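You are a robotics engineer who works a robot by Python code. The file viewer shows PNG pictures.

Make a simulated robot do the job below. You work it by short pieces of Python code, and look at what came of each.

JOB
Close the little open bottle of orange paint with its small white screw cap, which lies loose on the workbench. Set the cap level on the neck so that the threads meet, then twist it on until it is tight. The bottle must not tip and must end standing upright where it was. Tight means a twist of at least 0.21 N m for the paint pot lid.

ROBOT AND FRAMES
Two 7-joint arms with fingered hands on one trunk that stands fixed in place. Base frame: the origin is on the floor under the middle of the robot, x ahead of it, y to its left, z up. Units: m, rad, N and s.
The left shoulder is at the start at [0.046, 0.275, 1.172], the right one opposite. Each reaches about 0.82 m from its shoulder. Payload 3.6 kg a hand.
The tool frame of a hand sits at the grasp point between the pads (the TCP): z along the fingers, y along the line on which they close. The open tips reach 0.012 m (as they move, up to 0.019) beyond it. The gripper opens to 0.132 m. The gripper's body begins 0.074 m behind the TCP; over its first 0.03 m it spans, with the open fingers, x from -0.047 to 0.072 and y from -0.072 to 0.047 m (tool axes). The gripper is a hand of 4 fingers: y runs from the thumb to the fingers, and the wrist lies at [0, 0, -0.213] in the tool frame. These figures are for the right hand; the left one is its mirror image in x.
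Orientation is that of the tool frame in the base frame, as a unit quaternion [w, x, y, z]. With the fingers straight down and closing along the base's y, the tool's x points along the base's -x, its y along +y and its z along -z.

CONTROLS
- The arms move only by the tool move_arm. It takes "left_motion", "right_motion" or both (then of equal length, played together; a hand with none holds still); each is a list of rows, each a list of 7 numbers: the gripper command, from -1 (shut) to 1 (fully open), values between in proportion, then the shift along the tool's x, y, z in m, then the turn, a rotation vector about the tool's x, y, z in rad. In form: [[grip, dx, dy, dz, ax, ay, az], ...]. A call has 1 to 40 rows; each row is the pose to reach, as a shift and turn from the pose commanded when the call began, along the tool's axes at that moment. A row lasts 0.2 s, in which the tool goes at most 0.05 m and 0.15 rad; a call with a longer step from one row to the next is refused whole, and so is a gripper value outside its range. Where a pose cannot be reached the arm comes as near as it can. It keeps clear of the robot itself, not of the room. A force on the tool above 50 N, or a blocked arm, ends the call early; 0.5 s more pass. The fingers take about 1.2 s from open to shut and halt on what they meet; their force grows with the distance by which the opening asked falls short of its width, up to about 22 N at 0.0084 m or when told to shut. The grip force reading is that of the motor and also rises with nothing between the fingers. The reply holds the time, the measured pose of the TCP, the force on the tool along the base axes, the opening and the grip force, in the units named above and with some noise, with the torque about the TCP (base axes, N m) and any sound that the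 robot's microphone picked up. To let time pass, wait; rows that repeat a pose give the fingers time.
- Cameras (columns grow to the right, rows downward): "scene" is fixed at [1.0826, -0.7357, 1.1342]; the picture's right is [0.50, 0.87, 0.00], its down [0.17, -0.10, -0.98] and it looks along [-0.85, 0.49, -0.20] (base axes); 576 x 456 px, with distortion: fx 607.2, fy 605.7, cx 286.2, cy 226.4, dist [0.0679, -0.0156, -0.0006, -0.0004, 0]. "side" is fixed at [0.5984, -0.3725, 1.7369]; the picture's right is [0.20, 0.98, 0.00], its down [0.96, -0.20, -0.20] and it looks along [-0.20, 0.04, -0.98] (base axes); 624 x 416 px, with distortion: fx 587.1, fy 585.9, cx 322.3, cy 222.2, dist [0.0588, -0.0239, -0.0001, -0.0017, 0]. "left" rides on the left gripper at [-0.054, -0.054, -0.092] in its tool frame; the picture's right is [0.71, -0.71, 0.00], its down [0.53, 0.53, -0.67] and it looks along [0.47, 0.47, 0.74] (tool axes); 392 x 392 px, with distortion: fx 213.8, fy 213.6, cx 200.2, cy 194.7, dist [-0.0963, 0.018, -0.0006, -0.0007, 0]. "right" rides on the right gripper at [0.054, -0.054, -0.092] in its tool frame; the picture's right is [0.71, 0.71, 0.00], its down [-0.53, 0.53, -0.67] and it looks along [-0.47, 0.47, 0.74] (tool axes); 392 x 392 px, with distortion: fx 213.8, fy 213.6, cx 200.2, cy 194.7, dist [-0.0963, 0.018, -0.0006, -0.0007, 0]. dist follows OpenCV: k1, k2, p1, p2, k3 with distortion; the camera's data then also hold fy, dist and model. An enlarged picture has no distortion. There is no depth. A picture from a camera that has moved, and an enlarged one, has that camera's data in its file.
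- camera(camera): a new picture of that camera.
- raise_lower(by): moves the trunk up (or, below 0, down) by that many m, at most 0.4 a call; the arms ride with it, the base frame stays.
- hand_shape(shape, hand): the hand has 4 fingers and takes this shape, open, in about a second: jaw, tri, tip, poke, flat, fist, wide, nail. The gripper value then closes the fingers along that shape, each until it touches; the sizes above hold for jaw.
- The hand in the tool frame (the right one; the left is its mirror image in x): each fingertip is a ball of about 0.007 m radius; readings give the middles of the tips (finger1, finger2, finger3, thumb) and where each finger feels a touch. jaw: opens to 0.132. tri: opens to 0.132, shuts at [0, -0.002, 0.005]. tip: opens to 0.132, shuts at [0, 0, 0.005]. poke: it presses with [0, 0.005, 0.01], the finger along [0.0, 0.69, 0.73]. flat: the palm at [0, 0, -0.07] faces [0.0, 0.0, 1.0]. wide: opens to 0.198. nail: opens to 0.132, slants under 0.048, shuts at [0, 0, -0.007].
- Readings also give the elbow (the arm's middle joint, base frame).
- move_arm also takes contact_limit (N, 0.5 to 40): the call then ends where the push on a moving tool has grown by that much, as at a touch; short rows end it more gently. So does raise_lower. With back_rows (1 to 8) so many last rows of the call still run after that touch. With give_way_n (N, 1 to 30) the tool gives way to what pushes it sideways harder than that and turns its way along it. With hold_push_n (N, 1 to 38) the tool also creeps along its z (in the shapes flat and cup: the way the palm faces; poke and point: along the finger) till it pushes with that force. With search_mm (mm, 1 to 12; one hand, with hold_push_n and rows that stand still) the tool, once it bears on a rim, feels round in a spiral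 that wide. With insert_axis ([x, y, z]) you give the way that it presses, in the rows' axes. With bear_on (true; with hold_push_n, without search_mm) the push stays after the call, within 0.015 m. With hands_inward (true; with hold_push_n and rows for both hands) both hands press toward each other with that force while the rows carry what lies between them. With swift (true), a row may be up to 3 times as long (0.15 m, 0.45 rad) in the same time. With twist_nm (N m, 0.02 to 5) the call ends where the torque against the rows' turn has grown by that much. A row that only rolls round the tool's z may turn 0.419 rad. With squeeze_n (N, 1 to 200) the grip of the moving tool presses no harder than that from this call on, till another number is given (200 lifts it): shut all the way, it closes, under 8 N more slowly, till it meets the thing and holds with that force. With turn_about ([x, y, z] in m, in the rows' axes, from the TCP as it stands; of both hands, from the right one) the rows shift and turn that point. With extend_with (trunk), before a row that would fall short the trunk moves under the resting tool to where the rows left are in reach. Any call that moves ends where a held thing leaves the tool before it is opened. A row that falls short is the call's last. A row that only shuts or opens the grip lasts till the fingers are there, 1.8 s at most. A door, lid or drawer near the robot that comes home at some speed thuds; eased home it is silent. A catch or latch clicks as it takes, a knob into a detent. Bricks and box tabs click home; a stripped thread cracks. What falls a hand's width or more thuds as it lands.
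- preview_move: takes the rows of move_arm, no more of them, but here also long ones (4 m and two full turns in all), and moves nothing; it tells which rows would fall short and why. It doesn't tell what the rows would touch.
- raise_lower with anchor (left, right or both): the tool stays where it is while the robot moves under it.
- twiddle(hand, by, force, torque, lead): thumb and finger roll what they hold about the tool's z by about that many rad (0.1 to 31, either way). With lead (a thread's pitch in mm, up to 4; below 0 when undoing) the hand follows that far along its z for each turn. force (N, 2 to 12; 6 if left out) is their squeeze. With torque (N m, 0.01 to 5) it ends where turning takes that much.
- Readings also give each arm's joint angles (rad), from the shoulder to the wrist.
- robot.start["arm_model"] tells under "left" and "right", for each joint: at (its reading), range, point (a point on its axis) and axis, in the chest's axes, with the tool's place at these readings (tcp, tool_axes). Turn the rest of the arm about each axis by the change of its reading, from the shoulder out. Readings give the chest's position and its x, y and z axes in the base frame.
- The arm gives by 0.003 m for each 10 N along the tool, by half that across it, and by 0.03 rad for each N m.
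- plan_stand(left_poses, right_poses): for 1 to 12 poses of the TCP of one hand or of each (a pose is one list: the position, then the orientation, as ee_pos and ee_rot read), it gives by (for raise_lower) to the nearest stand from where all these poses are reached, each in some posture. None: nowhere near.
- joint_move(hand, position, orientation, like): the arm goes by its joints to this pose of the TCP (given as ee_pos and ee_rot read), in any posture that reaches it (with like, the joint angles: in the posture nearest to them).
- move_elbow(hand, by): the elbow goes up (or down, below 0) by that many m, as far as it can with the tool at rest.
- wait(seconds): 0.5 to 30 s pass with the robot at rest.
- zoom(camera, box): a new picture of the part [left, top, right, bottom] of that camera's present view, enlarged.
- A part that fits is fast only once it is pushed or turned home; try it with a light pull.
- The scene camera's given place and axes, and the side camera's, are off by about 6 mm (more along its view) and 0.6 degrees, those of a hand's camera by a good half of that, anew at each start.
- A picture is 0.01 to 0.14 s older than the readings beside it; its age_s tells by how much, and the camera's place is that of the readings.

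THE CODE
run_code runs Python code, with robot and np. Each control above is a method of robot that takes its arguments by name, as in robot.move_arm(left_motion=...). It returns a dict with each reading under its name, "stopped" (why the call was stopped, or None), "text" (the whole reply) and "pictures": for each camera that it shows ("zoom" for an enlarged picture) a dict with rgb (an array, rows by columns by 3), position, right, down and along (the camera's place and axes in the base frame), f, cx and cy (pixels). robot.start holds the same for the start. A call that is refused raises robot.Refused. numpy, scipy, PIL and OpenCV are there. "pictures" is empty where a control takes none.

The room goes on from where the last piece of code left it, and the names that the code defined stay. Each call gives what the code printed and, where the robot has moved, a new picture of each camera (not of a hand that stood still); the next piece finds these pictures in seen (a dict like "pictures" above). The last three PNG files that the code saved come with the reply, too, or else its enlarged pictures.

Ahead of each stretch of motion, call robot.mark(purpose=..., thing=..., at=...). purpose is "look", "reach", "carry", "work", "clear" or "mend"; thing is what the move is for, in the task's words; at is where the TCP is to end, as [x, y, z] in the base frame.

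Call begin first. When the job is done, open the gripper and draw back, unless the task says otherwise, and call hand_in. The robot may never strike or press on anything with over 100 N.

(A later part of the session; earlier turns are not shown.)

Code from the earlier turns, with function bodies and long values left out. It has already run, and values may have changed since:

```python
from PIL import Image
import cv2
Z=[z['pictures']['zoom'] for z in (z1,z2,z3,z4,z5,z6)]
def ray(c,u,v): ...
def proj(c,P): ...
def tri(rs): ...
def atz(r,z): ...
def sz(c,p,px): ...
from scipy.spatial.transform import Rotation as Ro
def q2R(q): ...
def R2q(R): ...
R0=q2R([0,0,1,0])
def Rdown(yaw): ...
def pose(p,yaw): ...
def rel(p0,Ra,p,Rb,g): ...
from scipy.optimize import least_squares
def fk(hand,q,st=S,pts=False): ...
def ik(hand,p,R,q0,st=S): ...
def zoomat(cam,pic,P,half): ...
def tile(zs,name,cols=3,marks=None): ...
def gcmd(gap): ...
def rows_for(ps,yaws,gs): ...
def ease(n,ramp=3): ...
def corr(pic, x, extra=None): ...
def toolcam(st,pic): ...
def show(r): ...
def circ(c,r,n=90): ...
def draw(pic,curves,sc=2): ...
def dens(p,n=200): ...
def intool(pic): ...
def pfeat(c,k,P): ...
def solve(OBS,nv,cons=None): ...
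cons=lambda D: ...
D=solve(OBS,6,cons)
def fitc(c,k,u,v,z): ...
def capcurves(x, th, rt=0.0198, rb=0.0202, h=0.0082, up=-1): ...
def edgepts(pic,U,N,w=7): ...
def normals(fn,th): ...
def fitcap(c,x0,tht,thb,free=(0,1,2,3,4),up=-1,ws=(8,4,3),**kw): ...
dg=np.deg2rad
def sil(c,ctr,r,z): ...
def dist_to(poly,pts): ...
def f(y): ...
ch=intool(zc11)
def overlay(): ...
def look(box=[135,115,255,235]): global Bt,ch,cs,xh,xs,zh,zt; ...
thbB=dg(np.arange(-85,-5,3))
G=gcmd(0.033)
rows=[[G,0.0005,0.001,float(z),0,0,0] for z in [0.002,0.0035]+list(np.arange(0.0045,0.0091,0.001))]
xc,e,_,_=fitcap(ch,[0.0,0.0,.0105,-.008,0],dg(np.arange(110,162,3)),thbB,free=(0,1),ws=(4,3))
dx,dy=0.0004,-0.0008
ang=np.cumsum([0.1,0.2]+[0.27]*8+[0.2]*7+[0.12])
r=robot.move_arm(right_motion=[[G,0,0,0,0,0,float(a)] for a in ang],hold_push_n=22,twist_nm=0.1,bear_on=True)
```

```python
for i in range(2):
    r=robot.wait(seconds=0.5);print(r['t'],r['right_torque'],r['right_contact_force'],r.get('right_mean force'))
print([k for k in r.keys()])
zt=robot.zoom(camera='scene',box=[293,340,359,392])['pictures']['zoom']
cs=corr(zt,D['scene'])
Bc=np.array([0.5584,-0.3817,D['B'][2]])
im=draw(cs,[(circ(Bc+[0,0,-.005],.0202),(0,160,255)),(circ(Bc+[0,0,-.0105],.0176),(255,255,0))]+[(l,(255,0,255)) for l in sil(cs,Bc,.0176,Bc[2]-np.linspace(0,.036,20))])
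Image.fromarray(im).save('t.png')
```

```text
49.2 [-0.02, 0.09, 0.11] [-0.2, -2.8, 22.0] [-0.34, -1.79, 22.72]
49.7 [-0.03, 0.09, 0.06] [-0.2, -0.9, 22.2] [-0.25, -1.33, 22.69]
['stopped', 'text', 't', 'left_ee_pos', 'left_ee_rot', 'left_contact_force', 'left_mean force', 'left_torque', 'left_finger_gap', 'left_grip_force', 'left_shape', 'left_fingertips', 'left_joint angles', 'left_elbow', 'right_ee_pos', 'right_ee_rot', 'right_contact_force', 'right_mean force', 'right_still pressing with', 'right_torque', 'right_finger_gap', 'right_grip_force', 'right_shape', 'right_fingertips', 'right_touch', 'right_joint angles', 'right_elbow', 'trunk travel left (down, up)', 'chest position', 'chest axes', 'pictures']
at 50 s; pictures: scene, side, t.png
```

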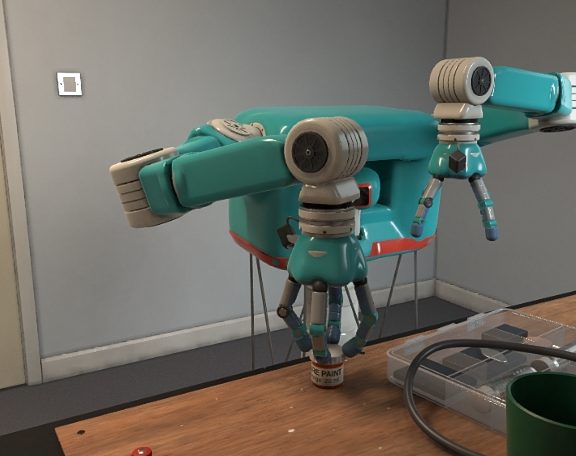

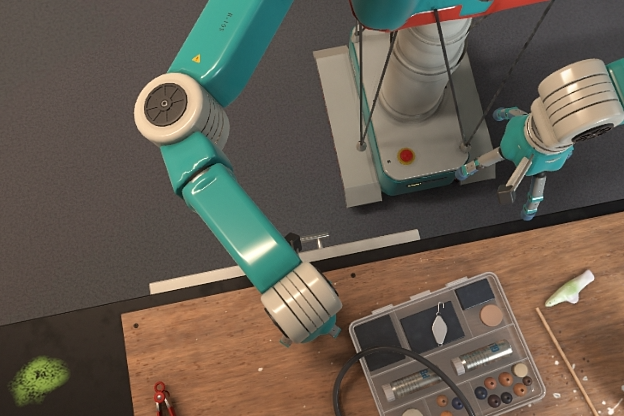

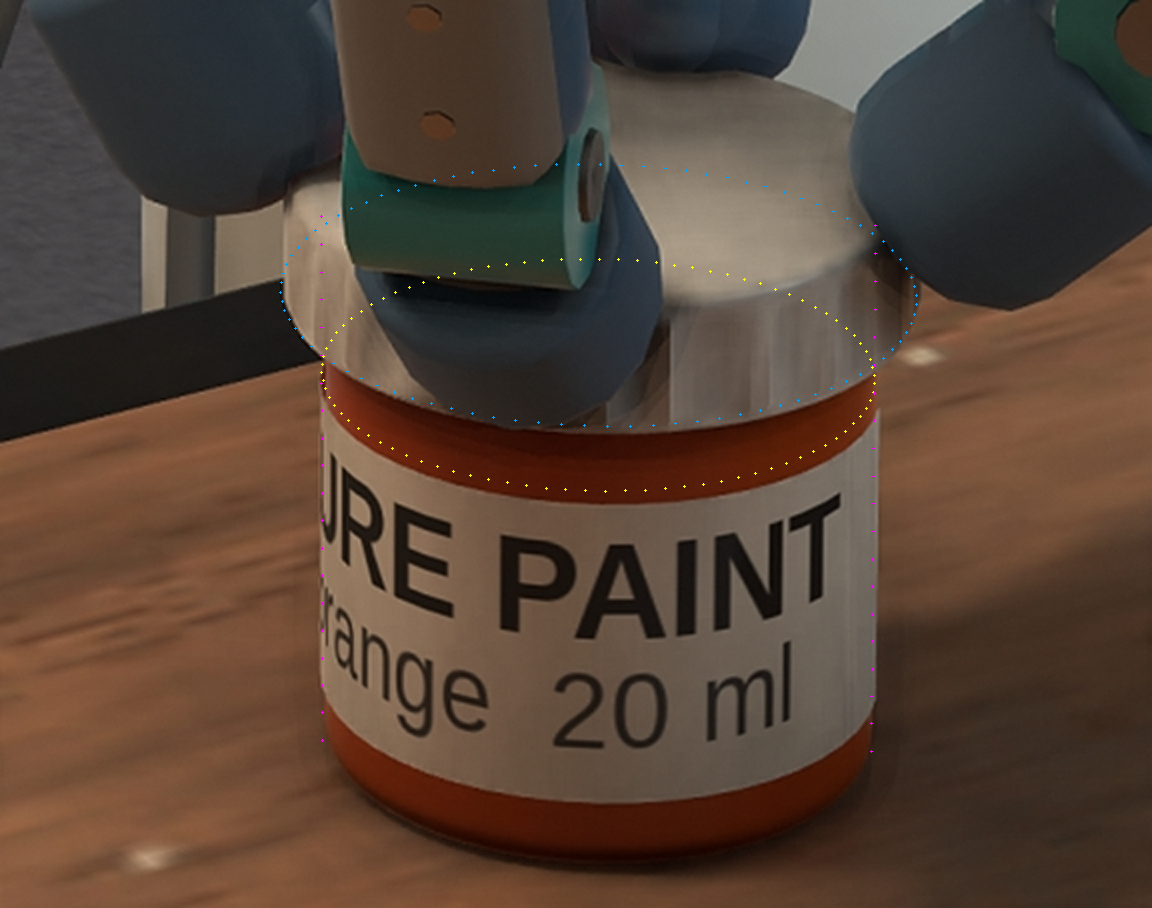

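```python
robot.mark(purpose='mend',thing='bottle of orange paint',at=[0.557,-0.383,0.869])
ang=-np.cumsum([0,0,0,0.1,0.22]+[0.33]*7+[0.22,0.1]);print(ang[-1])
r=robot.move_arm(right_motion=[[G,0,0,0,0,0,float(a)] for a in ang],hold_push_n=4);st18=r;show(r)
look([140,110,260,230])
```

```text
-2.9500000000000006
t: 52.9
right_ee_pos: [0.5564, -0.3826, 0.8702]
right_ee_rot: [-0.001, 0.881, -0.472, 0.005]
right_contact_force: [0.8, -0.5, 3.7]
right_torque: [0.01, -0.01, -0.02]
right_finger_gap: 0.0322
right_grip_force: 0.9
right_shape: jaw
right_fingertips: [[0.0216, 0.0002, 0.0037], [-0.0005, 0.023, 0.0055], [-0.0217, -0.0001, 0.005], [-0.0001, -0.0218, 0.0051]]
right_touch: [[0.0201, 0.0001, 0.0109], -, [-0.0194, -0.0001, 0.0109], [-0.0002, -0.0207, 0.0108]]
right_joint angles: [1.286, 1.098, -0.901, 1.339, -1.658, 1.742, -0.096]
right_elbow: [0.2916, -0.4905, 1.0368]
right joints allow a turn about the tool's z of: [3.142, -2.793]
trunk travel left (down, up): [-0.307, 0.369]
chest position: [0.0201, 0.0007, 1.0298]
chest axes: [[0.9958, 0.0, -0.0911], [0.0, 1.0, -0.0001], [0.0911, 0.0001, 0.9958]]
at 53 s; pictures: scene, right, side, 140_zoom.png, 141_zoom.png
```

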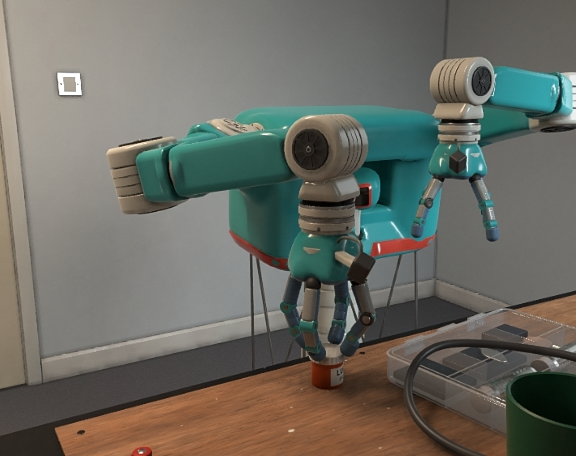

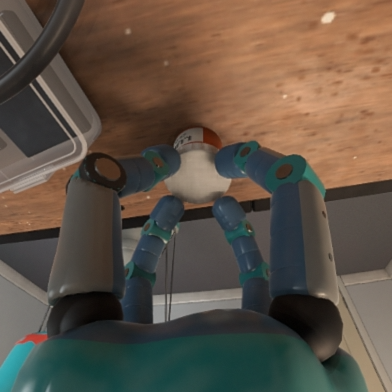

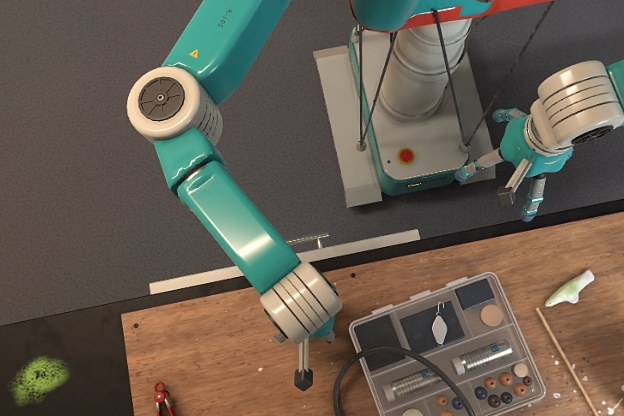

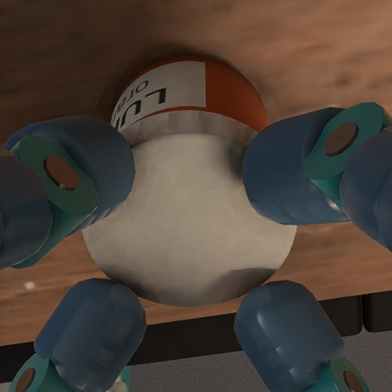

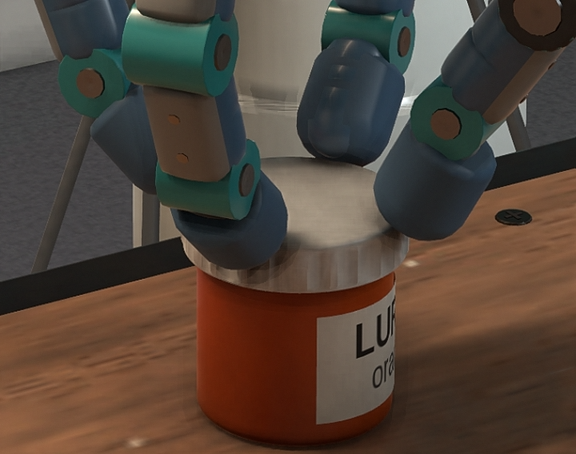

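```python
zt18=zt;zh18=zh
robot.mark(purpose='work',thing='small white screw cap',at=[0.557,-0.383,0.866])
r=robot.move_arm(right_motion=[[G,0,0,float(z),0,0,0] for z in (0.004,0.008,0.011,0.013,0.013,0.013)]);st19=r;show(r)
look([140,110,260,230])
```

```text
t: 54.1
right_ee_pos: [0.5575, -0.3818, 0.8691]
right_ee_rot: [-0.002, 0.88, -0.475, 0.009]
right_contact_force: [-2.1, 0.0, 24.7]
right_mean force: [-1.53, -0.8, 23.95]
right_torque: [-0.03, -0.02, -0.02]
right_finger_gap: 0.0321
right_grip_force: 0.8
right_shape: jaw
right_fingertips: [[0.0216, 0.0002, 0.0037], [0.0001, 0.0221, 0.0048], [-0.0217, -0.0001, 0.005], [-0.0001, -0.0218, 0.0051]]
right_touch: [[0.0208, -0.0007, 0.0103], [-0.0002, 0.0192, 0.0092], [-0.0188, -0.0005, 0.0103], [0.0004, -0.0213, 0.0101]]
right_joint angles: [1.283, 1.096, -0.901, 1.335, -1.663, 1.733, -0.094]
right_elbow: [0.2886, -0.4904, 1.0366]
right joints allow a turn about the tool's z of: [3.142, -2.793]
trunk travel left (down, up): [-0.307, 0.369]
chest position: [0.0174, 0.0004, 1.0298]
chest axes: [[0.996, -0.0001, -0.0891], [0.0, 1.0, -0.001], [0.0891, 0.001, 0.996]]
at 54 s; pictures: scene, side, 144_zoom.png, 145_zoom.png
```

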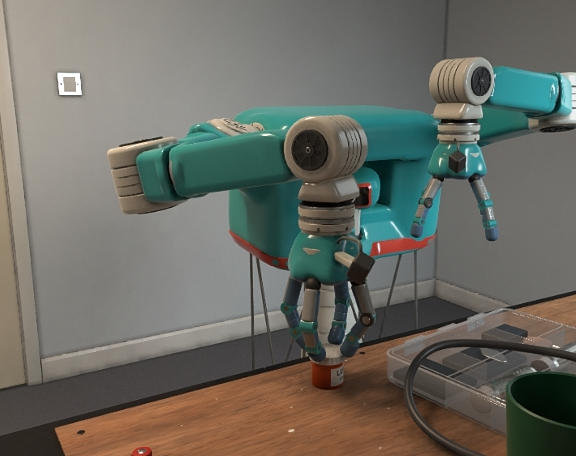

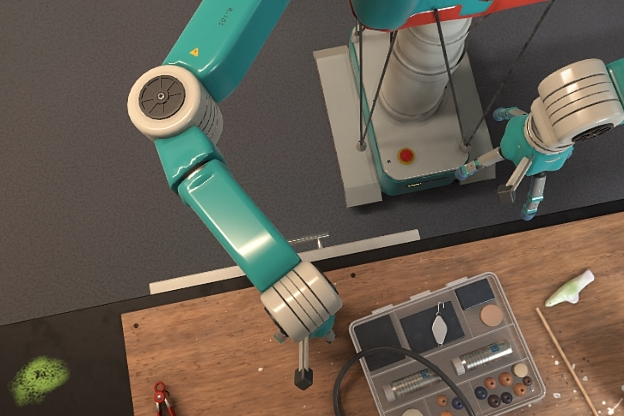

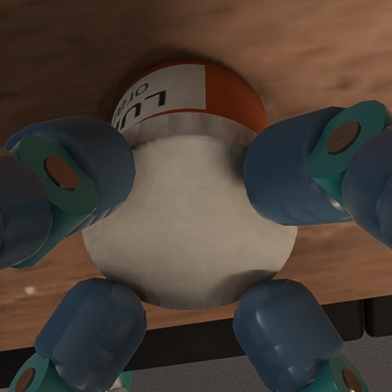

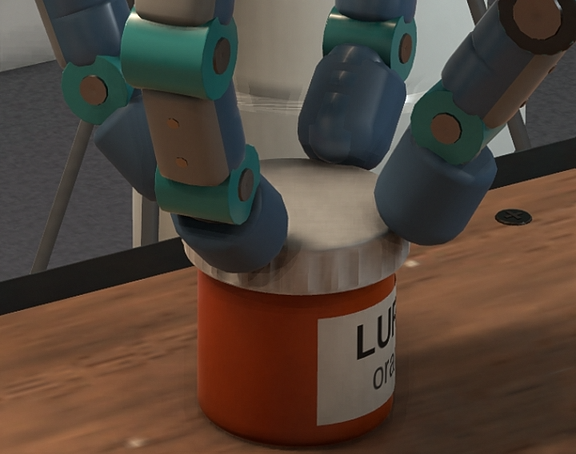

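```python
robot.mark(purpose='work',thing='small white screw cap',at=[0.557,-0.382,0.867])
rows=[[G,0,0,float(z),0,0,0] for z in (0.004,0.008,0.011)]
rows+=[[G,0,0,0.011,0,0,float(a)] for a in np.cumsum([0.08]+[0.14]*7)]
r=robot.move_arm(right_motion=rows,twist_nm=0.24);st20=r;show(r)
look([140,110,260,230])
```

```text
t: 57.5
right_ee_pos: [0.5585, -0.3825, 0.8679]
right_ee_rot: [0.01, -0.523, 0.852, -0.011]
right_contact_force: [2.7, -1.3, 39.1]
right_torque: [-0.2, 0.03, 0.24]
right_finger_gap: 0.0355
right_grip_force: 4.4
right_shape: jaw
right_fingertips: [[0.0224, 0.0007, 0.0032], [0.0001, 0.0211, 0.004], [-0.0216, 0.0, 0.0031], [0.0004, -0.0199, 0.0025]]
right_touch: [[0.02, 0.0, 0.0084], [0.0006, 0.019, 0.0078], [-0.0192, 0.0001, 0.0081], [-0.0002, -0.0202, 0.0099]]
right_joint angles: [1.267, 1.082, -0.874, 1.335, -1.691, 1.738, 0.956]
right_elbow: [0.2898, -0.4881, 1.0292]
right joints allow a turn about the tool's z of: [2.094, -3.84]
trunk travel left (down, up): [-0.307, 0.369]
chest position: [0.0171, 0.0006, 1.0306]
chest axes: [[0.9961, -0.0001, -0.088], [0.0, 1.0, -0.0016], [0.088, 0.0016, 0.9961]]
at 58 s; pictures: scene, right, side, 148_zoom.png, 149_zoom.png
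```

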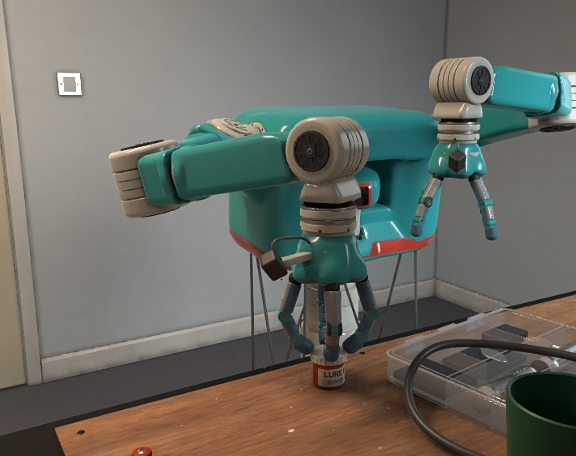

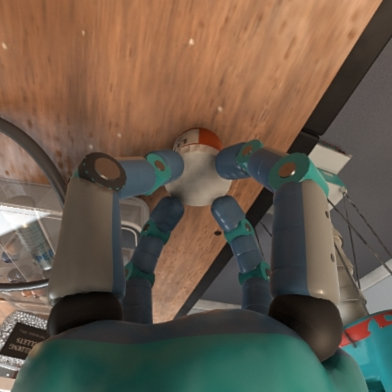

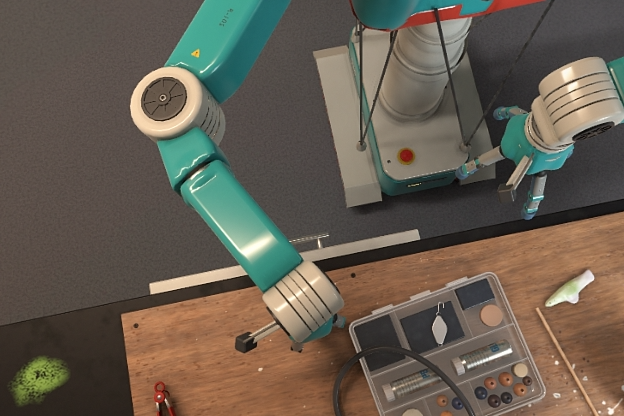

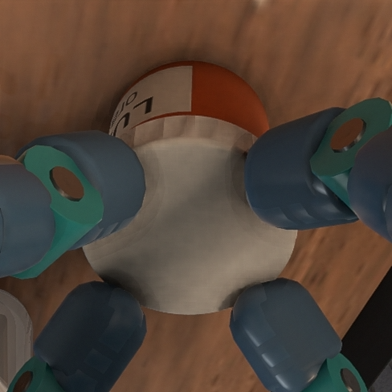

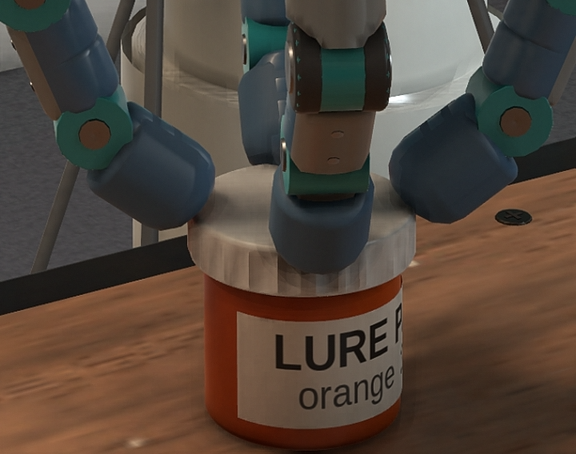

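```python
zt20=zt;zh20=zh
robot.mark(purpose='work',thing='small white screw cap',at=[0.558,-0.382,0.867])
rows=[[G,0,0,float(z),0,0,0] for z in (0.0025,0.0048)]
rows+=[[G,0,0,0.0048,0,0,float(a)] for a in np.cumsum([0.06,0.1,0.1,0.1,0.1])]
r=robot.move_arm(right_motion=rows);st21=r;show(r)
look([140,110,260,230])
```

```text
t: 59.4
right_ee_pos: [0.5585, -0.3823, 0.8679]
right_ee_rot: [0.012, -0.315, 0.949, -0.008]
right_contact_force: [2.1, -3.0, 46.9]
right_torque: [-0.37, 0.08, 0.24]
right_finger_gap: 0.0351
right_grip_force: 4.6
right_shape: jaw
right_fingertips: [[0.0224, 0.0007, 0.0032], [0.0001, 0.0211, 0.004], [-0.0217, 0.0001, 0.0035], [0.0005, -0.0198, 0.0034]]
right_touch: [[0.0197, -0.0001, 0.0091], [-0.0002, 0.0189, 0.0083], [-0.0187, -0.0002, 0.0087], [0.0001, -0.0195, 0.0094]]
right_joint angles: [1.258, 1.079, -0.859, 1.333, -1.7, 1.744, 1.414]
right_elbow: [0.2919, -0.4898, 1.0247]
right joints allow a turn about the tool's z of: [1.571, -4.363]
trunk travel left (down, up): [-0.307, 0.369]
chest position: [0.0166, 0.0009, 1.0306]
chest axes: [[0.9962, -0.0002, -0.0875], [0.0, 1.0, -0.002], [0.0875, 0.0019, 0.9962]]
at 59 s; pictures: scene, right, side, 152_zoom.png, 153_zoom.png
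```

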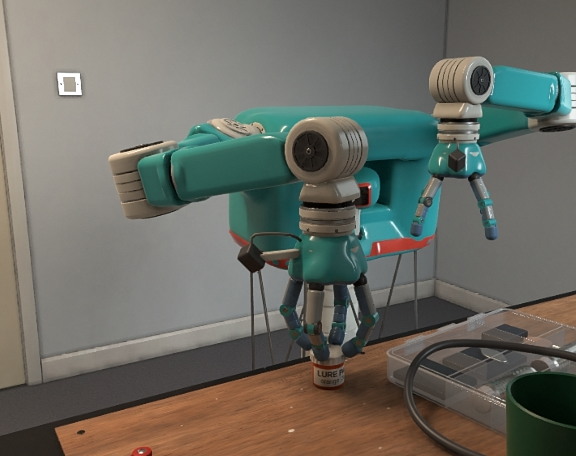

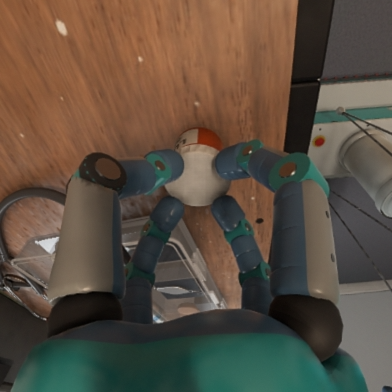

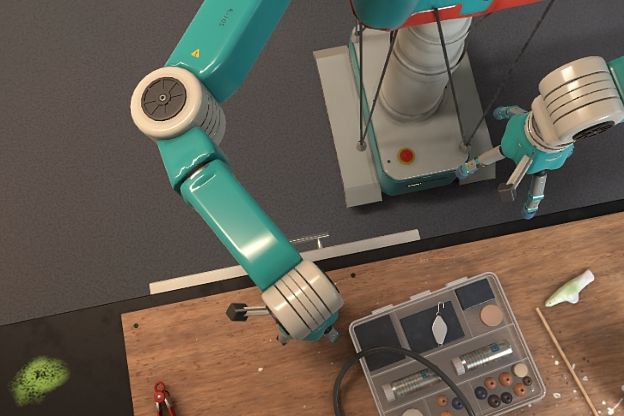

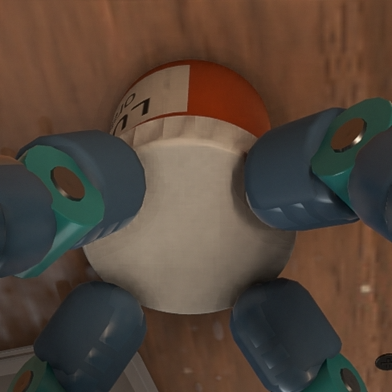

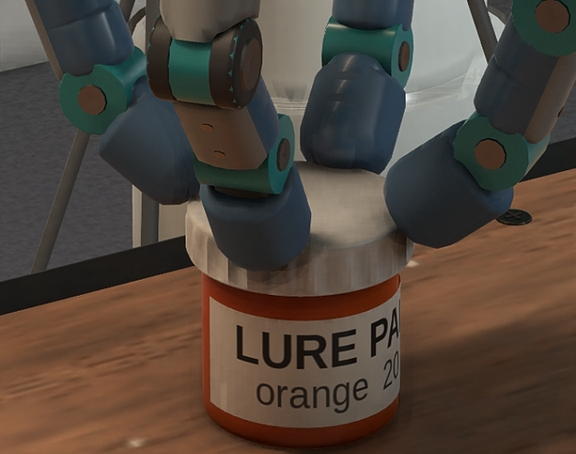

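```python
zh21=zh;zt21=zt
def unwrap(c,ctr,r,zs,th):
    T,Zz=np.meshgrid(th,zs)
    P=np.stack([ctr[0]+r*np.cos(T),ctr[1]+r*np.sin(T),Zz],-1).reshape(-1,3)
    U=proj(c,P).reshape(len(zs),len(th),2)
    return cv2.remap(c['rgb'],U[...,0].astype('f4'),U[...,1].astype('f4'),cv2.INTER_CUBIC)
th=dg(np.arange(-95,5,0.1));out=[]
for nm,z in (('18',zh18),('20',zh20),('21',zh21)):
    c=intool(z)
    x,e,_,_=fitcap(c,[0.0,0.0,.0095,-.008,0],dg(np.arange(112,160,3)),dg(np.arange(-68,-12,3)),free=(0,1,2),ws=(5,3,2));print(nm,x,e)
    a=unwrap(c,x,.0203,x[2]+np.linspace(0,.009,60),th);b=unwrap(c,x,.0177,x[2]+np.linspace(.016,.034,90),th)
    g=a.astype(float);g=np.clip((g-g[15:50,250:750].mean())*4+128,0,255).astype(np.uint8)
    out+=[g,b,np.zeros((10,len(th),3),np.uint8)]
im=np.vstack(out)
for k in range(0,1000,50): im[:4,k]=(0,255,0)
Image.fromarray(im).resize((1500,int(im.shape[0]*1.5))).save('t.png')
```

```text
18 [ 0.0002 -0.0004  0.0106 -0.008   0.    ] 0.17280493873285785
20 [ 0.0004 -0.0008  0.0081 -0.008   0.    ] 0.24769313039105978
21 [ 0.0003 -0.0007  0.0083 -0.008   0.    ] 0.21972587388511097
at 59 s; pictures: t.png
```

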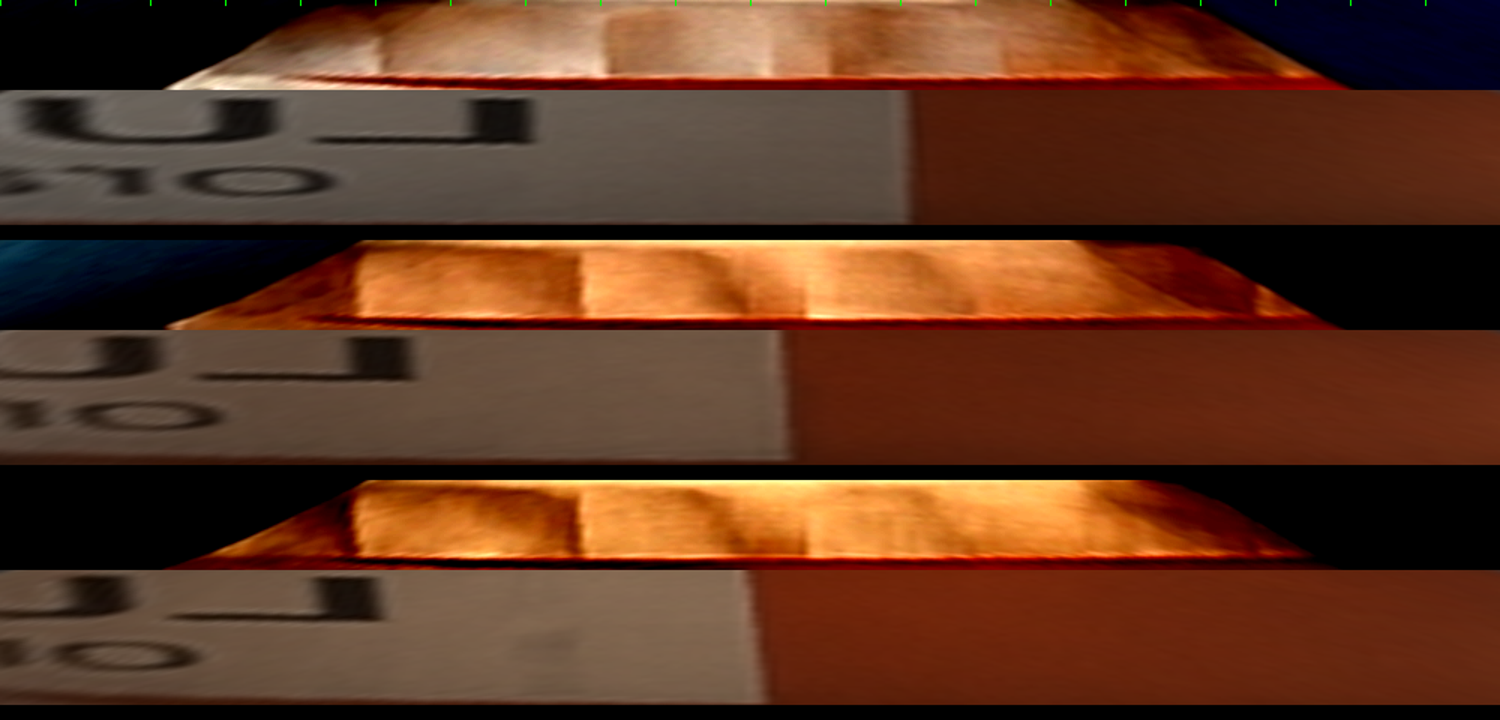

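```python
for i in range(5):
    r=robot.wait(seconds=0.6);print(r['t'],r['right_torque'],r['right_contact_force'],r.get('right_mean force'))
```

```text
60.0 [-0.31, 0.08, 0.08] [0.0, -3.4, 45.7] [1.0, -3.05, 47.0]
60.6 [-0.31, 0.05, 0.03] [1.0, -2.0, 46.2] [0.4, -2.67, 46.57]
61.2 [-0.31, 0.03, 0.0] [-0.4, -2.9, 46.1] [0.71, -2.31, 46.61]
61.8 [-0.32, 0.07, 0.02] [0.3, -2.7, 47.1] [0.47, -2.18, 46.48]
62.4 [-0.29, 0.11, 0.0] [0.5, -2.3, 46.3] [0.56, -1.89, 46.44]
at 62 s; pictures: scene, side
```

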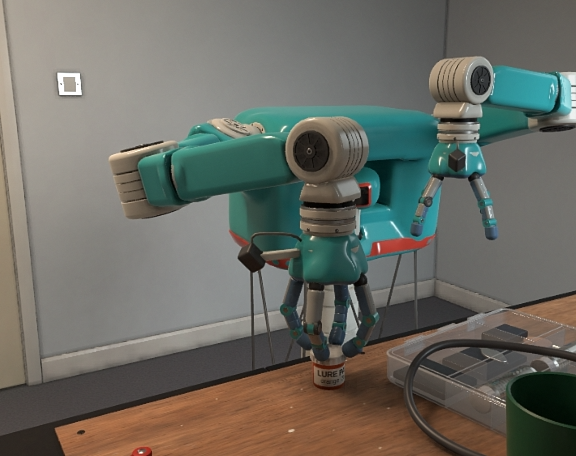

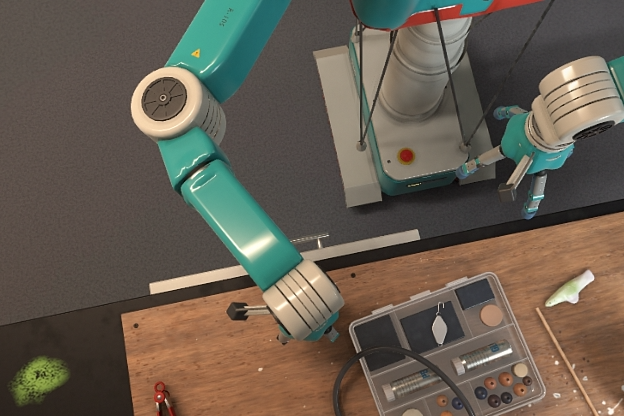

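```python
robot.mark(purpose='work',thing='small white screw cap',at=[0.558,-0.382,0.867])
rows=[[G,0,0,0.0007,0,0,float(a)] for a in np.cumsum([0.06,0.1,0.1,0.1,0.1])]
r=robot.move_arm(right_motion=rows,twist_nm=0.25);st22=r;show(r)
look([140,110,260,230]);zh22=zh;zt22=zt
out=[]
for nm,z in (('21',zh21),('22',zh22)):
    c=intool(z)
    x,e,_,_=fitcap(c,[0.0,0.0,.0095,-.008,0],dg(np.arange(112,160,3)),dg(np.arange(-68,-12,3)),free=(0,1,2),ws=(5,3,2));print(nm,x,e)
    a=unwrap(c,x,.0203,x[2]+np.linspace(0,.009,60),th);b=unwrap(c,x,.0177,x[2]+np.linspace(.016,.034,90),th)
    g=a.astype(float);g=np.clip((g-g[15:50,250:750].mean())*4+128,0,255).astype(np.uint8)
    out+=[g,b,np.zeros((10,len(th),3),np.uint8)]
im=np.vstack(out)
Image.fromarray(im).resize((1500,int(im.shape[0]*1.5))).save('t.png');Image.fromarray(zt['rgb']).save('c.png')
```

```text
t: 63.3
right_ee_pos: [0.5611, -0.3818, 0.8691]
right_ee_rot: [0.014, -0.289, 0.957, -0.009]
right_contact_force: [1.7, 0.2, 7.8]
right_torque: [-0.04, 0.01, 0.0]
right_finger_gap: 0.0316
right_grip_force: 4.9
right_shape: jaw
right_fingertips: [[0.0221, 0.001, 0.0038], [0.0004, 0.0199, 0.0048], [-0.0207, -0.0002, 0.0038], [0.0005, -0.0198, 0.0034]]
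right_touch: [[0.0195, -0.0008, 0.0109], [0.0005, 0.0182, 0.0107], [-0.0202, -0.0012, 0.0112], [-0.0005, -0.0207, 0.0109]]
right_joint angles: [1.269, 1.08, -0.86, 1.335, -1.702, 1.749, 1.473]
right_elbow: [0.2906, -0.4882, 1.0293]
right joints allow a turn about the tool's z of: [1.571, -4.363]
trunk travel left (down, up): [-0.307, 0.369]
chest position: [0.0194, 0.0008, 1.0289]
chest axes: [[0.9959, -0.0001, -0.0909], [0.0, 1.0, -0.0006], [0.0909, 0.0006, 0.9959]]
stopped in row 3 (right hand): the torque grew by the amount asked; the commanded pose is now the measured one
21 [ 0.0003 -0.0007  0.0083 -0.008   0.    ] 0.21972587388511097
22 [-0.0002 -0.001   0.0105 -0.008   0.    ] 0.1467492262273591
at 64 s; pictures: scene, right, side, t.png, c.png
```

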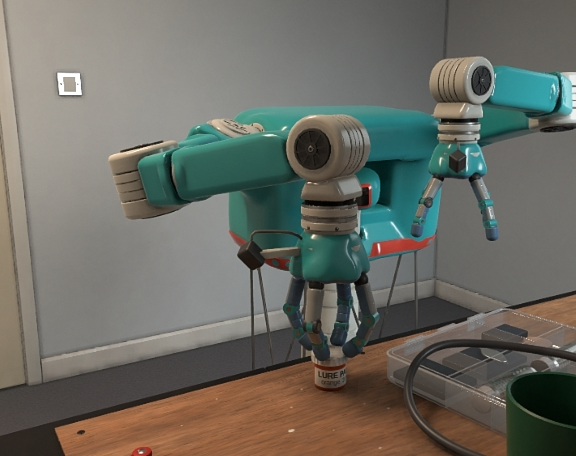

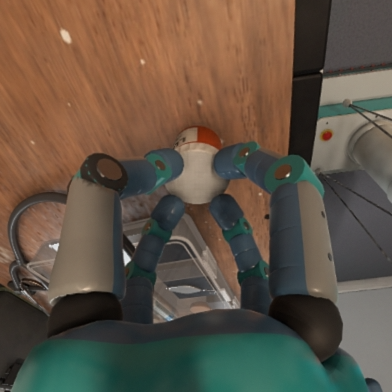

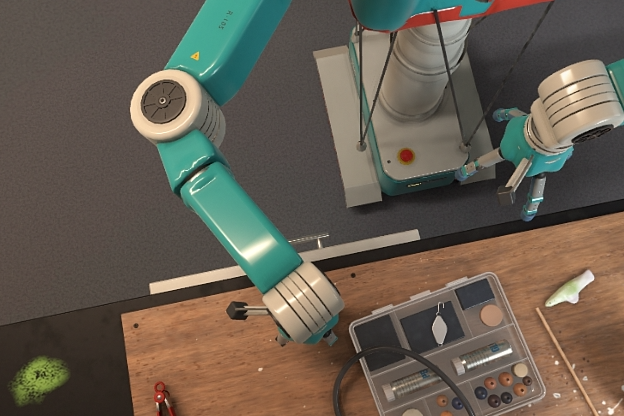

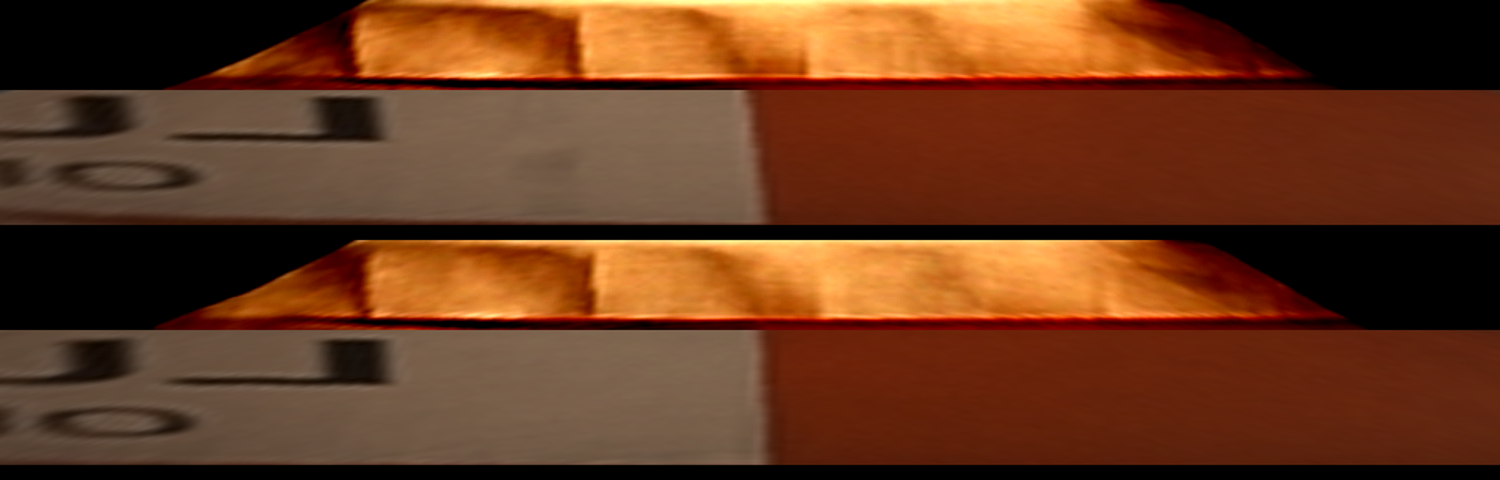

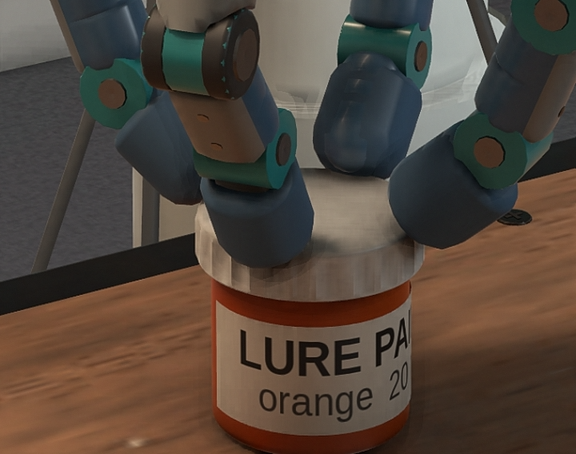

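```python
zt=robot.zoom(camera='scene',box=[283,330,375,403])['pictures']['zoom']
def bottle_xy(z,x0):
    c=corr(z,D['scene']);x=np.array(x0,float)
    for w in (10,4,3):
        L=sil(c,np.r_[x,0],.0176,D['z']+np.linspace(.005,.02,10));E=[]
        for l in L:
            U=proj(c,l);E.append(edgepts(c,U,np.tile([1.,0],(len(U),1)),w))
        tb=dg(np.arange(-85,17,4));fb=lambda y,t:proj(c,np.stack([y[0]+.0168*np.cos(t),y[1]+.0168*np.sin(t),D['z']+.0008+0*t],1))
        U,N=normals(lambda t:fb(x,t),tb);Eb=edgepts(c,U,N,w)
        def f(y):
            L=sil(c,np.r_[y,0],.0176,D['z']+np.linspace(.005,.02,10))
            return np.r_[proj(c,L[0])[:,0]-E[0][:,0],proj(c,L[1])[:,0]-E[1][:,0],((fb(y,tb)-Eb)*N).sum(1)]
        x=least_squares(f,x,x_scale=1e-3,loss='soft_l1').x
    return x
b0=bottle_xy(Z[0],[.5577,-.3824]);b1=bottle_xy(zt,[.565,-.382]);print(b0,b1,b1-b0)
```

```text
[ 0.56   -0.3839] [ 0.5675 -0.3839] [0.0076 0.    ]
at 64 s; pictures: 165_zoom.png
```

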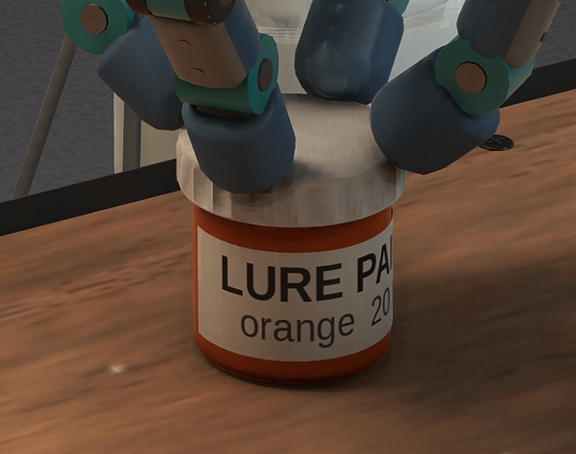

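```python
pm=np.array(st22['right_ee_pos']);Rm=q2R(st22['right_ee_rot'])
yaw0=float((Rm*R0.inv()).as_rotvec()[2]);print(yaw0)
s=ease(16,3);rows=[]
tilt=(Rm*Rdown(yaw0).inv()).as_rotvec()
for i,a in enumerate(s):
    Rt=Ro.from_rotvec(tilt*max(0,1-(i+1)/3))*Rdown(yaw0+1.9*a)
    rows.append(rel(pm,Rm,pm+np.array([-0.007,-0.0005,0])*a,Rt,G))
robot.mark(purpose='mend',thing='bottle of orange paint',at=(pm+[-0.007,-0.0005,0]).tolist())
r=robot.move_arm(right_motion=rows,hold_push_n=6);st23=r;show(r)
look([140,110,260,230]);zh23=zh
print(bottle_xy(zt,b0)-b0)
```

```text
0.5864996651823312
t: 67.1
right_ee_pos: [0.5548, -0.3831, 0.8707]
right_ee_rot: [-0.004, 0.946, -0.324, 0.001]
right_contact_force: [1.4, -1.4, 6.6]
right_torque: [-0.01, -0.04, -0.02]
right_finger_gap: 0.0277
right_grip_force: 0.5
right_shape: jaw
right_fingertips: [[0.0205, -0.0005, 0.0058], [-0.0002, 0.0184, 0.0047], [-0.0217, -0.0002, 0.0055], [0.0, -0.0207, 0.0052]]
right_touch: [[0.0188, 0.0004, 0.0121], [0.0, 0.0171, 0.0124], [-0.0206, -0.0021, 0.0116], [0.0002, -0.0213, 0.0131]]
right_joint angles: [1.292, 1.105, -0.911, 1.339, -1.639, 1.738, -0.422]
right_elbow: [0.2869, -0.4937, 1.0385]
right joints allow a turn about the tool's z of: [3.491, -2.443]
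trunk travel left (down, up): [-0.307, 0.369]
chest position: [0.0198, -0.0, 1.0297]
chest axes: [[0.9959, 0.0, -0.0909], [0.0, 1.0, -0.0001], [0.0909, 0.0001, 0.9959]]
[-0.0003  0.0027]
at 67 s; pictures: scene, right, side, 167_zoom.png, 168_zoom.png
```

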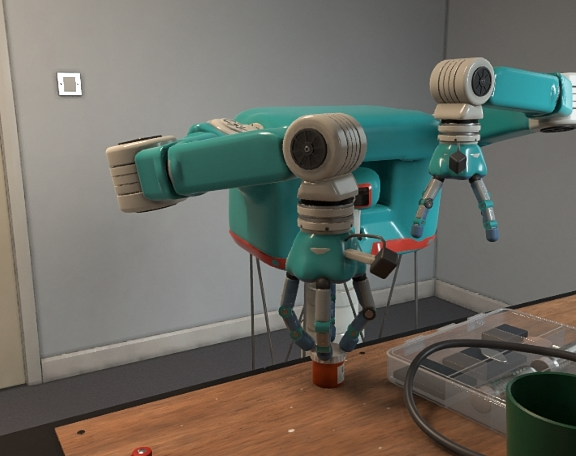

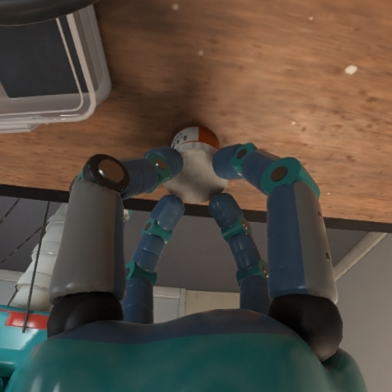

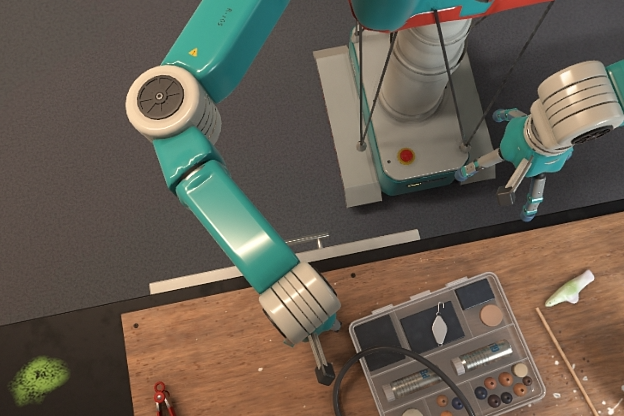

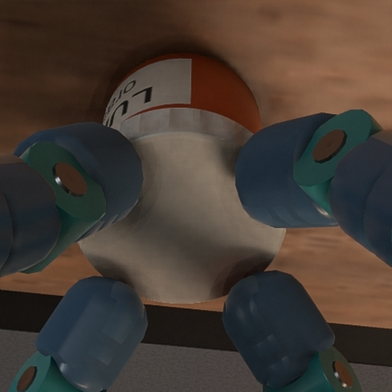

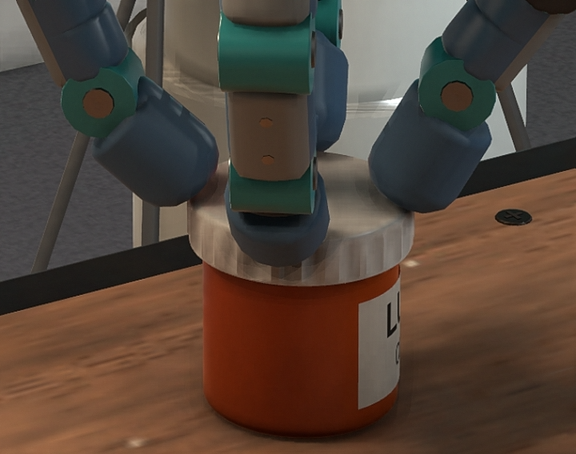

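```python
pm=np.array(st23['right_ee_pos']);Rm=q2R(st23['right_ee_rot'])
offs=[(0,0,.006),(0,0,.018),(0,0,.04),(-.008,0,.068),(-.028,0,.094),(-.058,0,.112),(-.09,0,.122),(-.11,0,.126),(-.118,0,.127)]
gs=[G,G,-0.2,0.2,0.6,1,1,1,1]
robot.mark(purpose='clear',thing='bottle of orange paint',at=(pm+offs[-1]).tolist())
r=robot.move_arm(right_motion=[rel(pm,Rm,pm+np.array(o),Rm,g) for o,g in zip(offs,gs)]);show(r)
zt=robot.zoom(camera='scene',box=[285,330,365,400])['pictures']['zoom']
zsd=robot.zoom(camera='side',box=[270,280,345,345])['pictures']['zoom']
print('moved by',bottle_xy(zt,b0)-b0)
out=[]
for nm,z,x0 in (('22',zh22,[0,-.001,.0105,-.008,0]),('23',zh23,[-.0005,-.002,.012,-.008,0])):
    c=intool(z)
    x,e,_,_=fitcap(c,x0,dg(np.arange(115,155,3)),dg(np.arange(-68,-12,3)),free=(0,1,2),ws=(6,3,2));print(nm,x,e)
    a=unwrap(c,x,.0203,x[2]+np.linspace(0,.009,60),th);b=unwrap(c,x,.0177,x[2]+np.linspace(.016,.034,90),th)
    g=a.astype(float);g=np.clip((g-g[15:50,250:750].mean())*4+128,0,255).astype(np.uint8)
    out+=[g,b,np.zeros((10,len(th),3),np.uint8)]
im=np.vstack(out)
Image.fromarray(im).resize((1500,int(im.shape[0]*1.5))).save('t.png');tile([Z[0],zt,zsd],'c.png')
```

```text
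t: 69.2
right_ee_pos: [0.4381, -0.3806, 0.9954]
right_ee_rot: [0.0, 0.946, -0.323, -0.004]
right_contact_force: [0.1, 0.5, -1.2]
right_torque: [-0.03, -0.01, -0.01]
right_finger_gap: 0.1315
right_grip_force: 0.2
right_shape: jaw
right_fingertips: [[0.074, -0.0001, 0.0052], [0.0004, 0.0724, 0.0044], [-0.0723, 0.0006, 0.0054], [0.0003, -0.0728, 0.0054]]
right_joint angles: [1.576, 1.489, -1.049, 1.773, -1.25, 1.831, -0.206]
right_elbow: [0.2062, -0.54, 1.1257]
right joints allow a turn about the tool's z of: [3.142, -2.793]
trunk travel left (down, up): [-0.307, 0.369]
chest position: [0.02, 0.0005, 1.0278]
chest axes: [[0.9956, 0.0, -0.0932], [0.0, 1.0, 0.0], [0.0932, 0.0, 0.9956]]
moved by [-0.0006  0.0024]
22 [-0.0002 -0.001   0.0106 -0.008   0.    ] 0.20923094903252465
23 [-0.0002 -0.0026  0.0092 -0.008   0.    ] 0.529628678647822
at 69 s; pictures: scene, right, side, t.png, c.png
```

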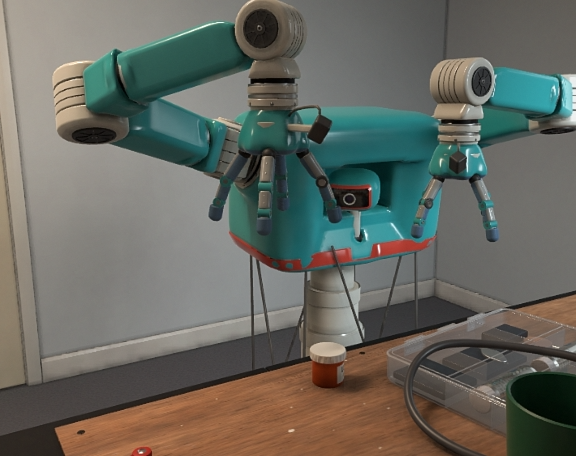

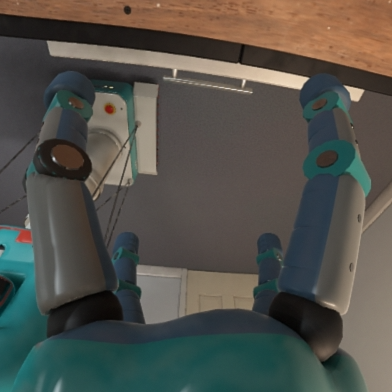

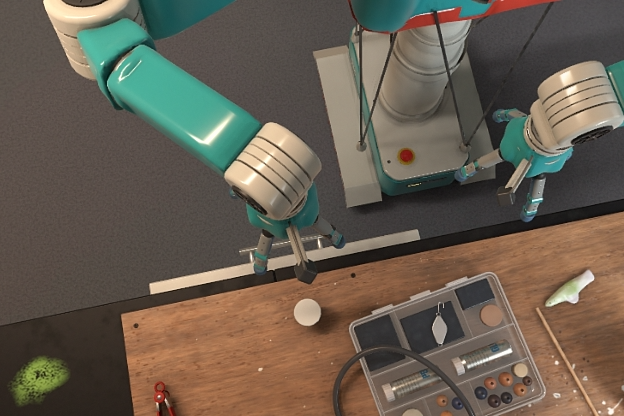

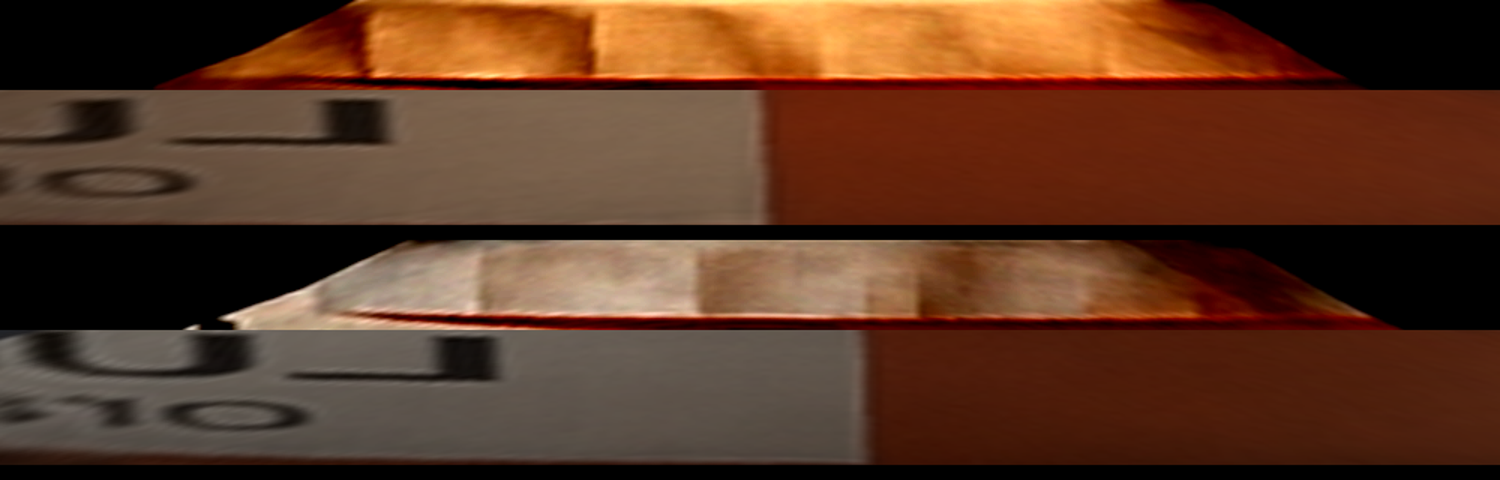

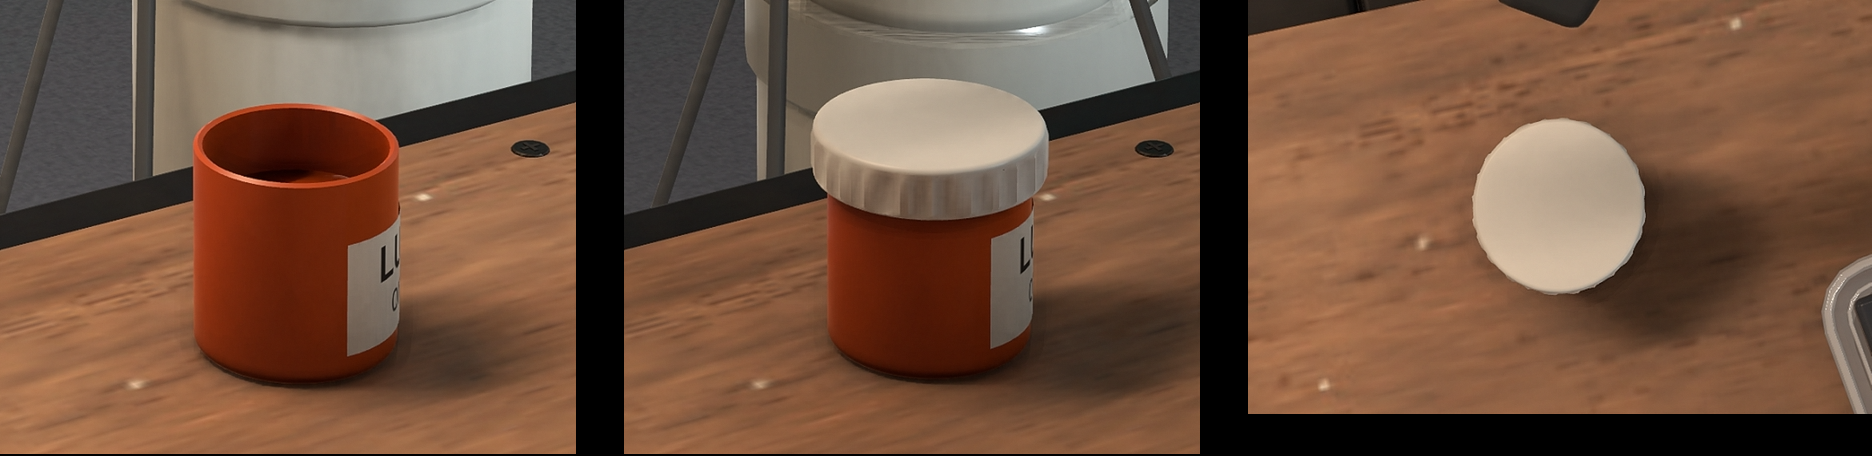

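Request:
hand_in()

```text
Handed in.
```

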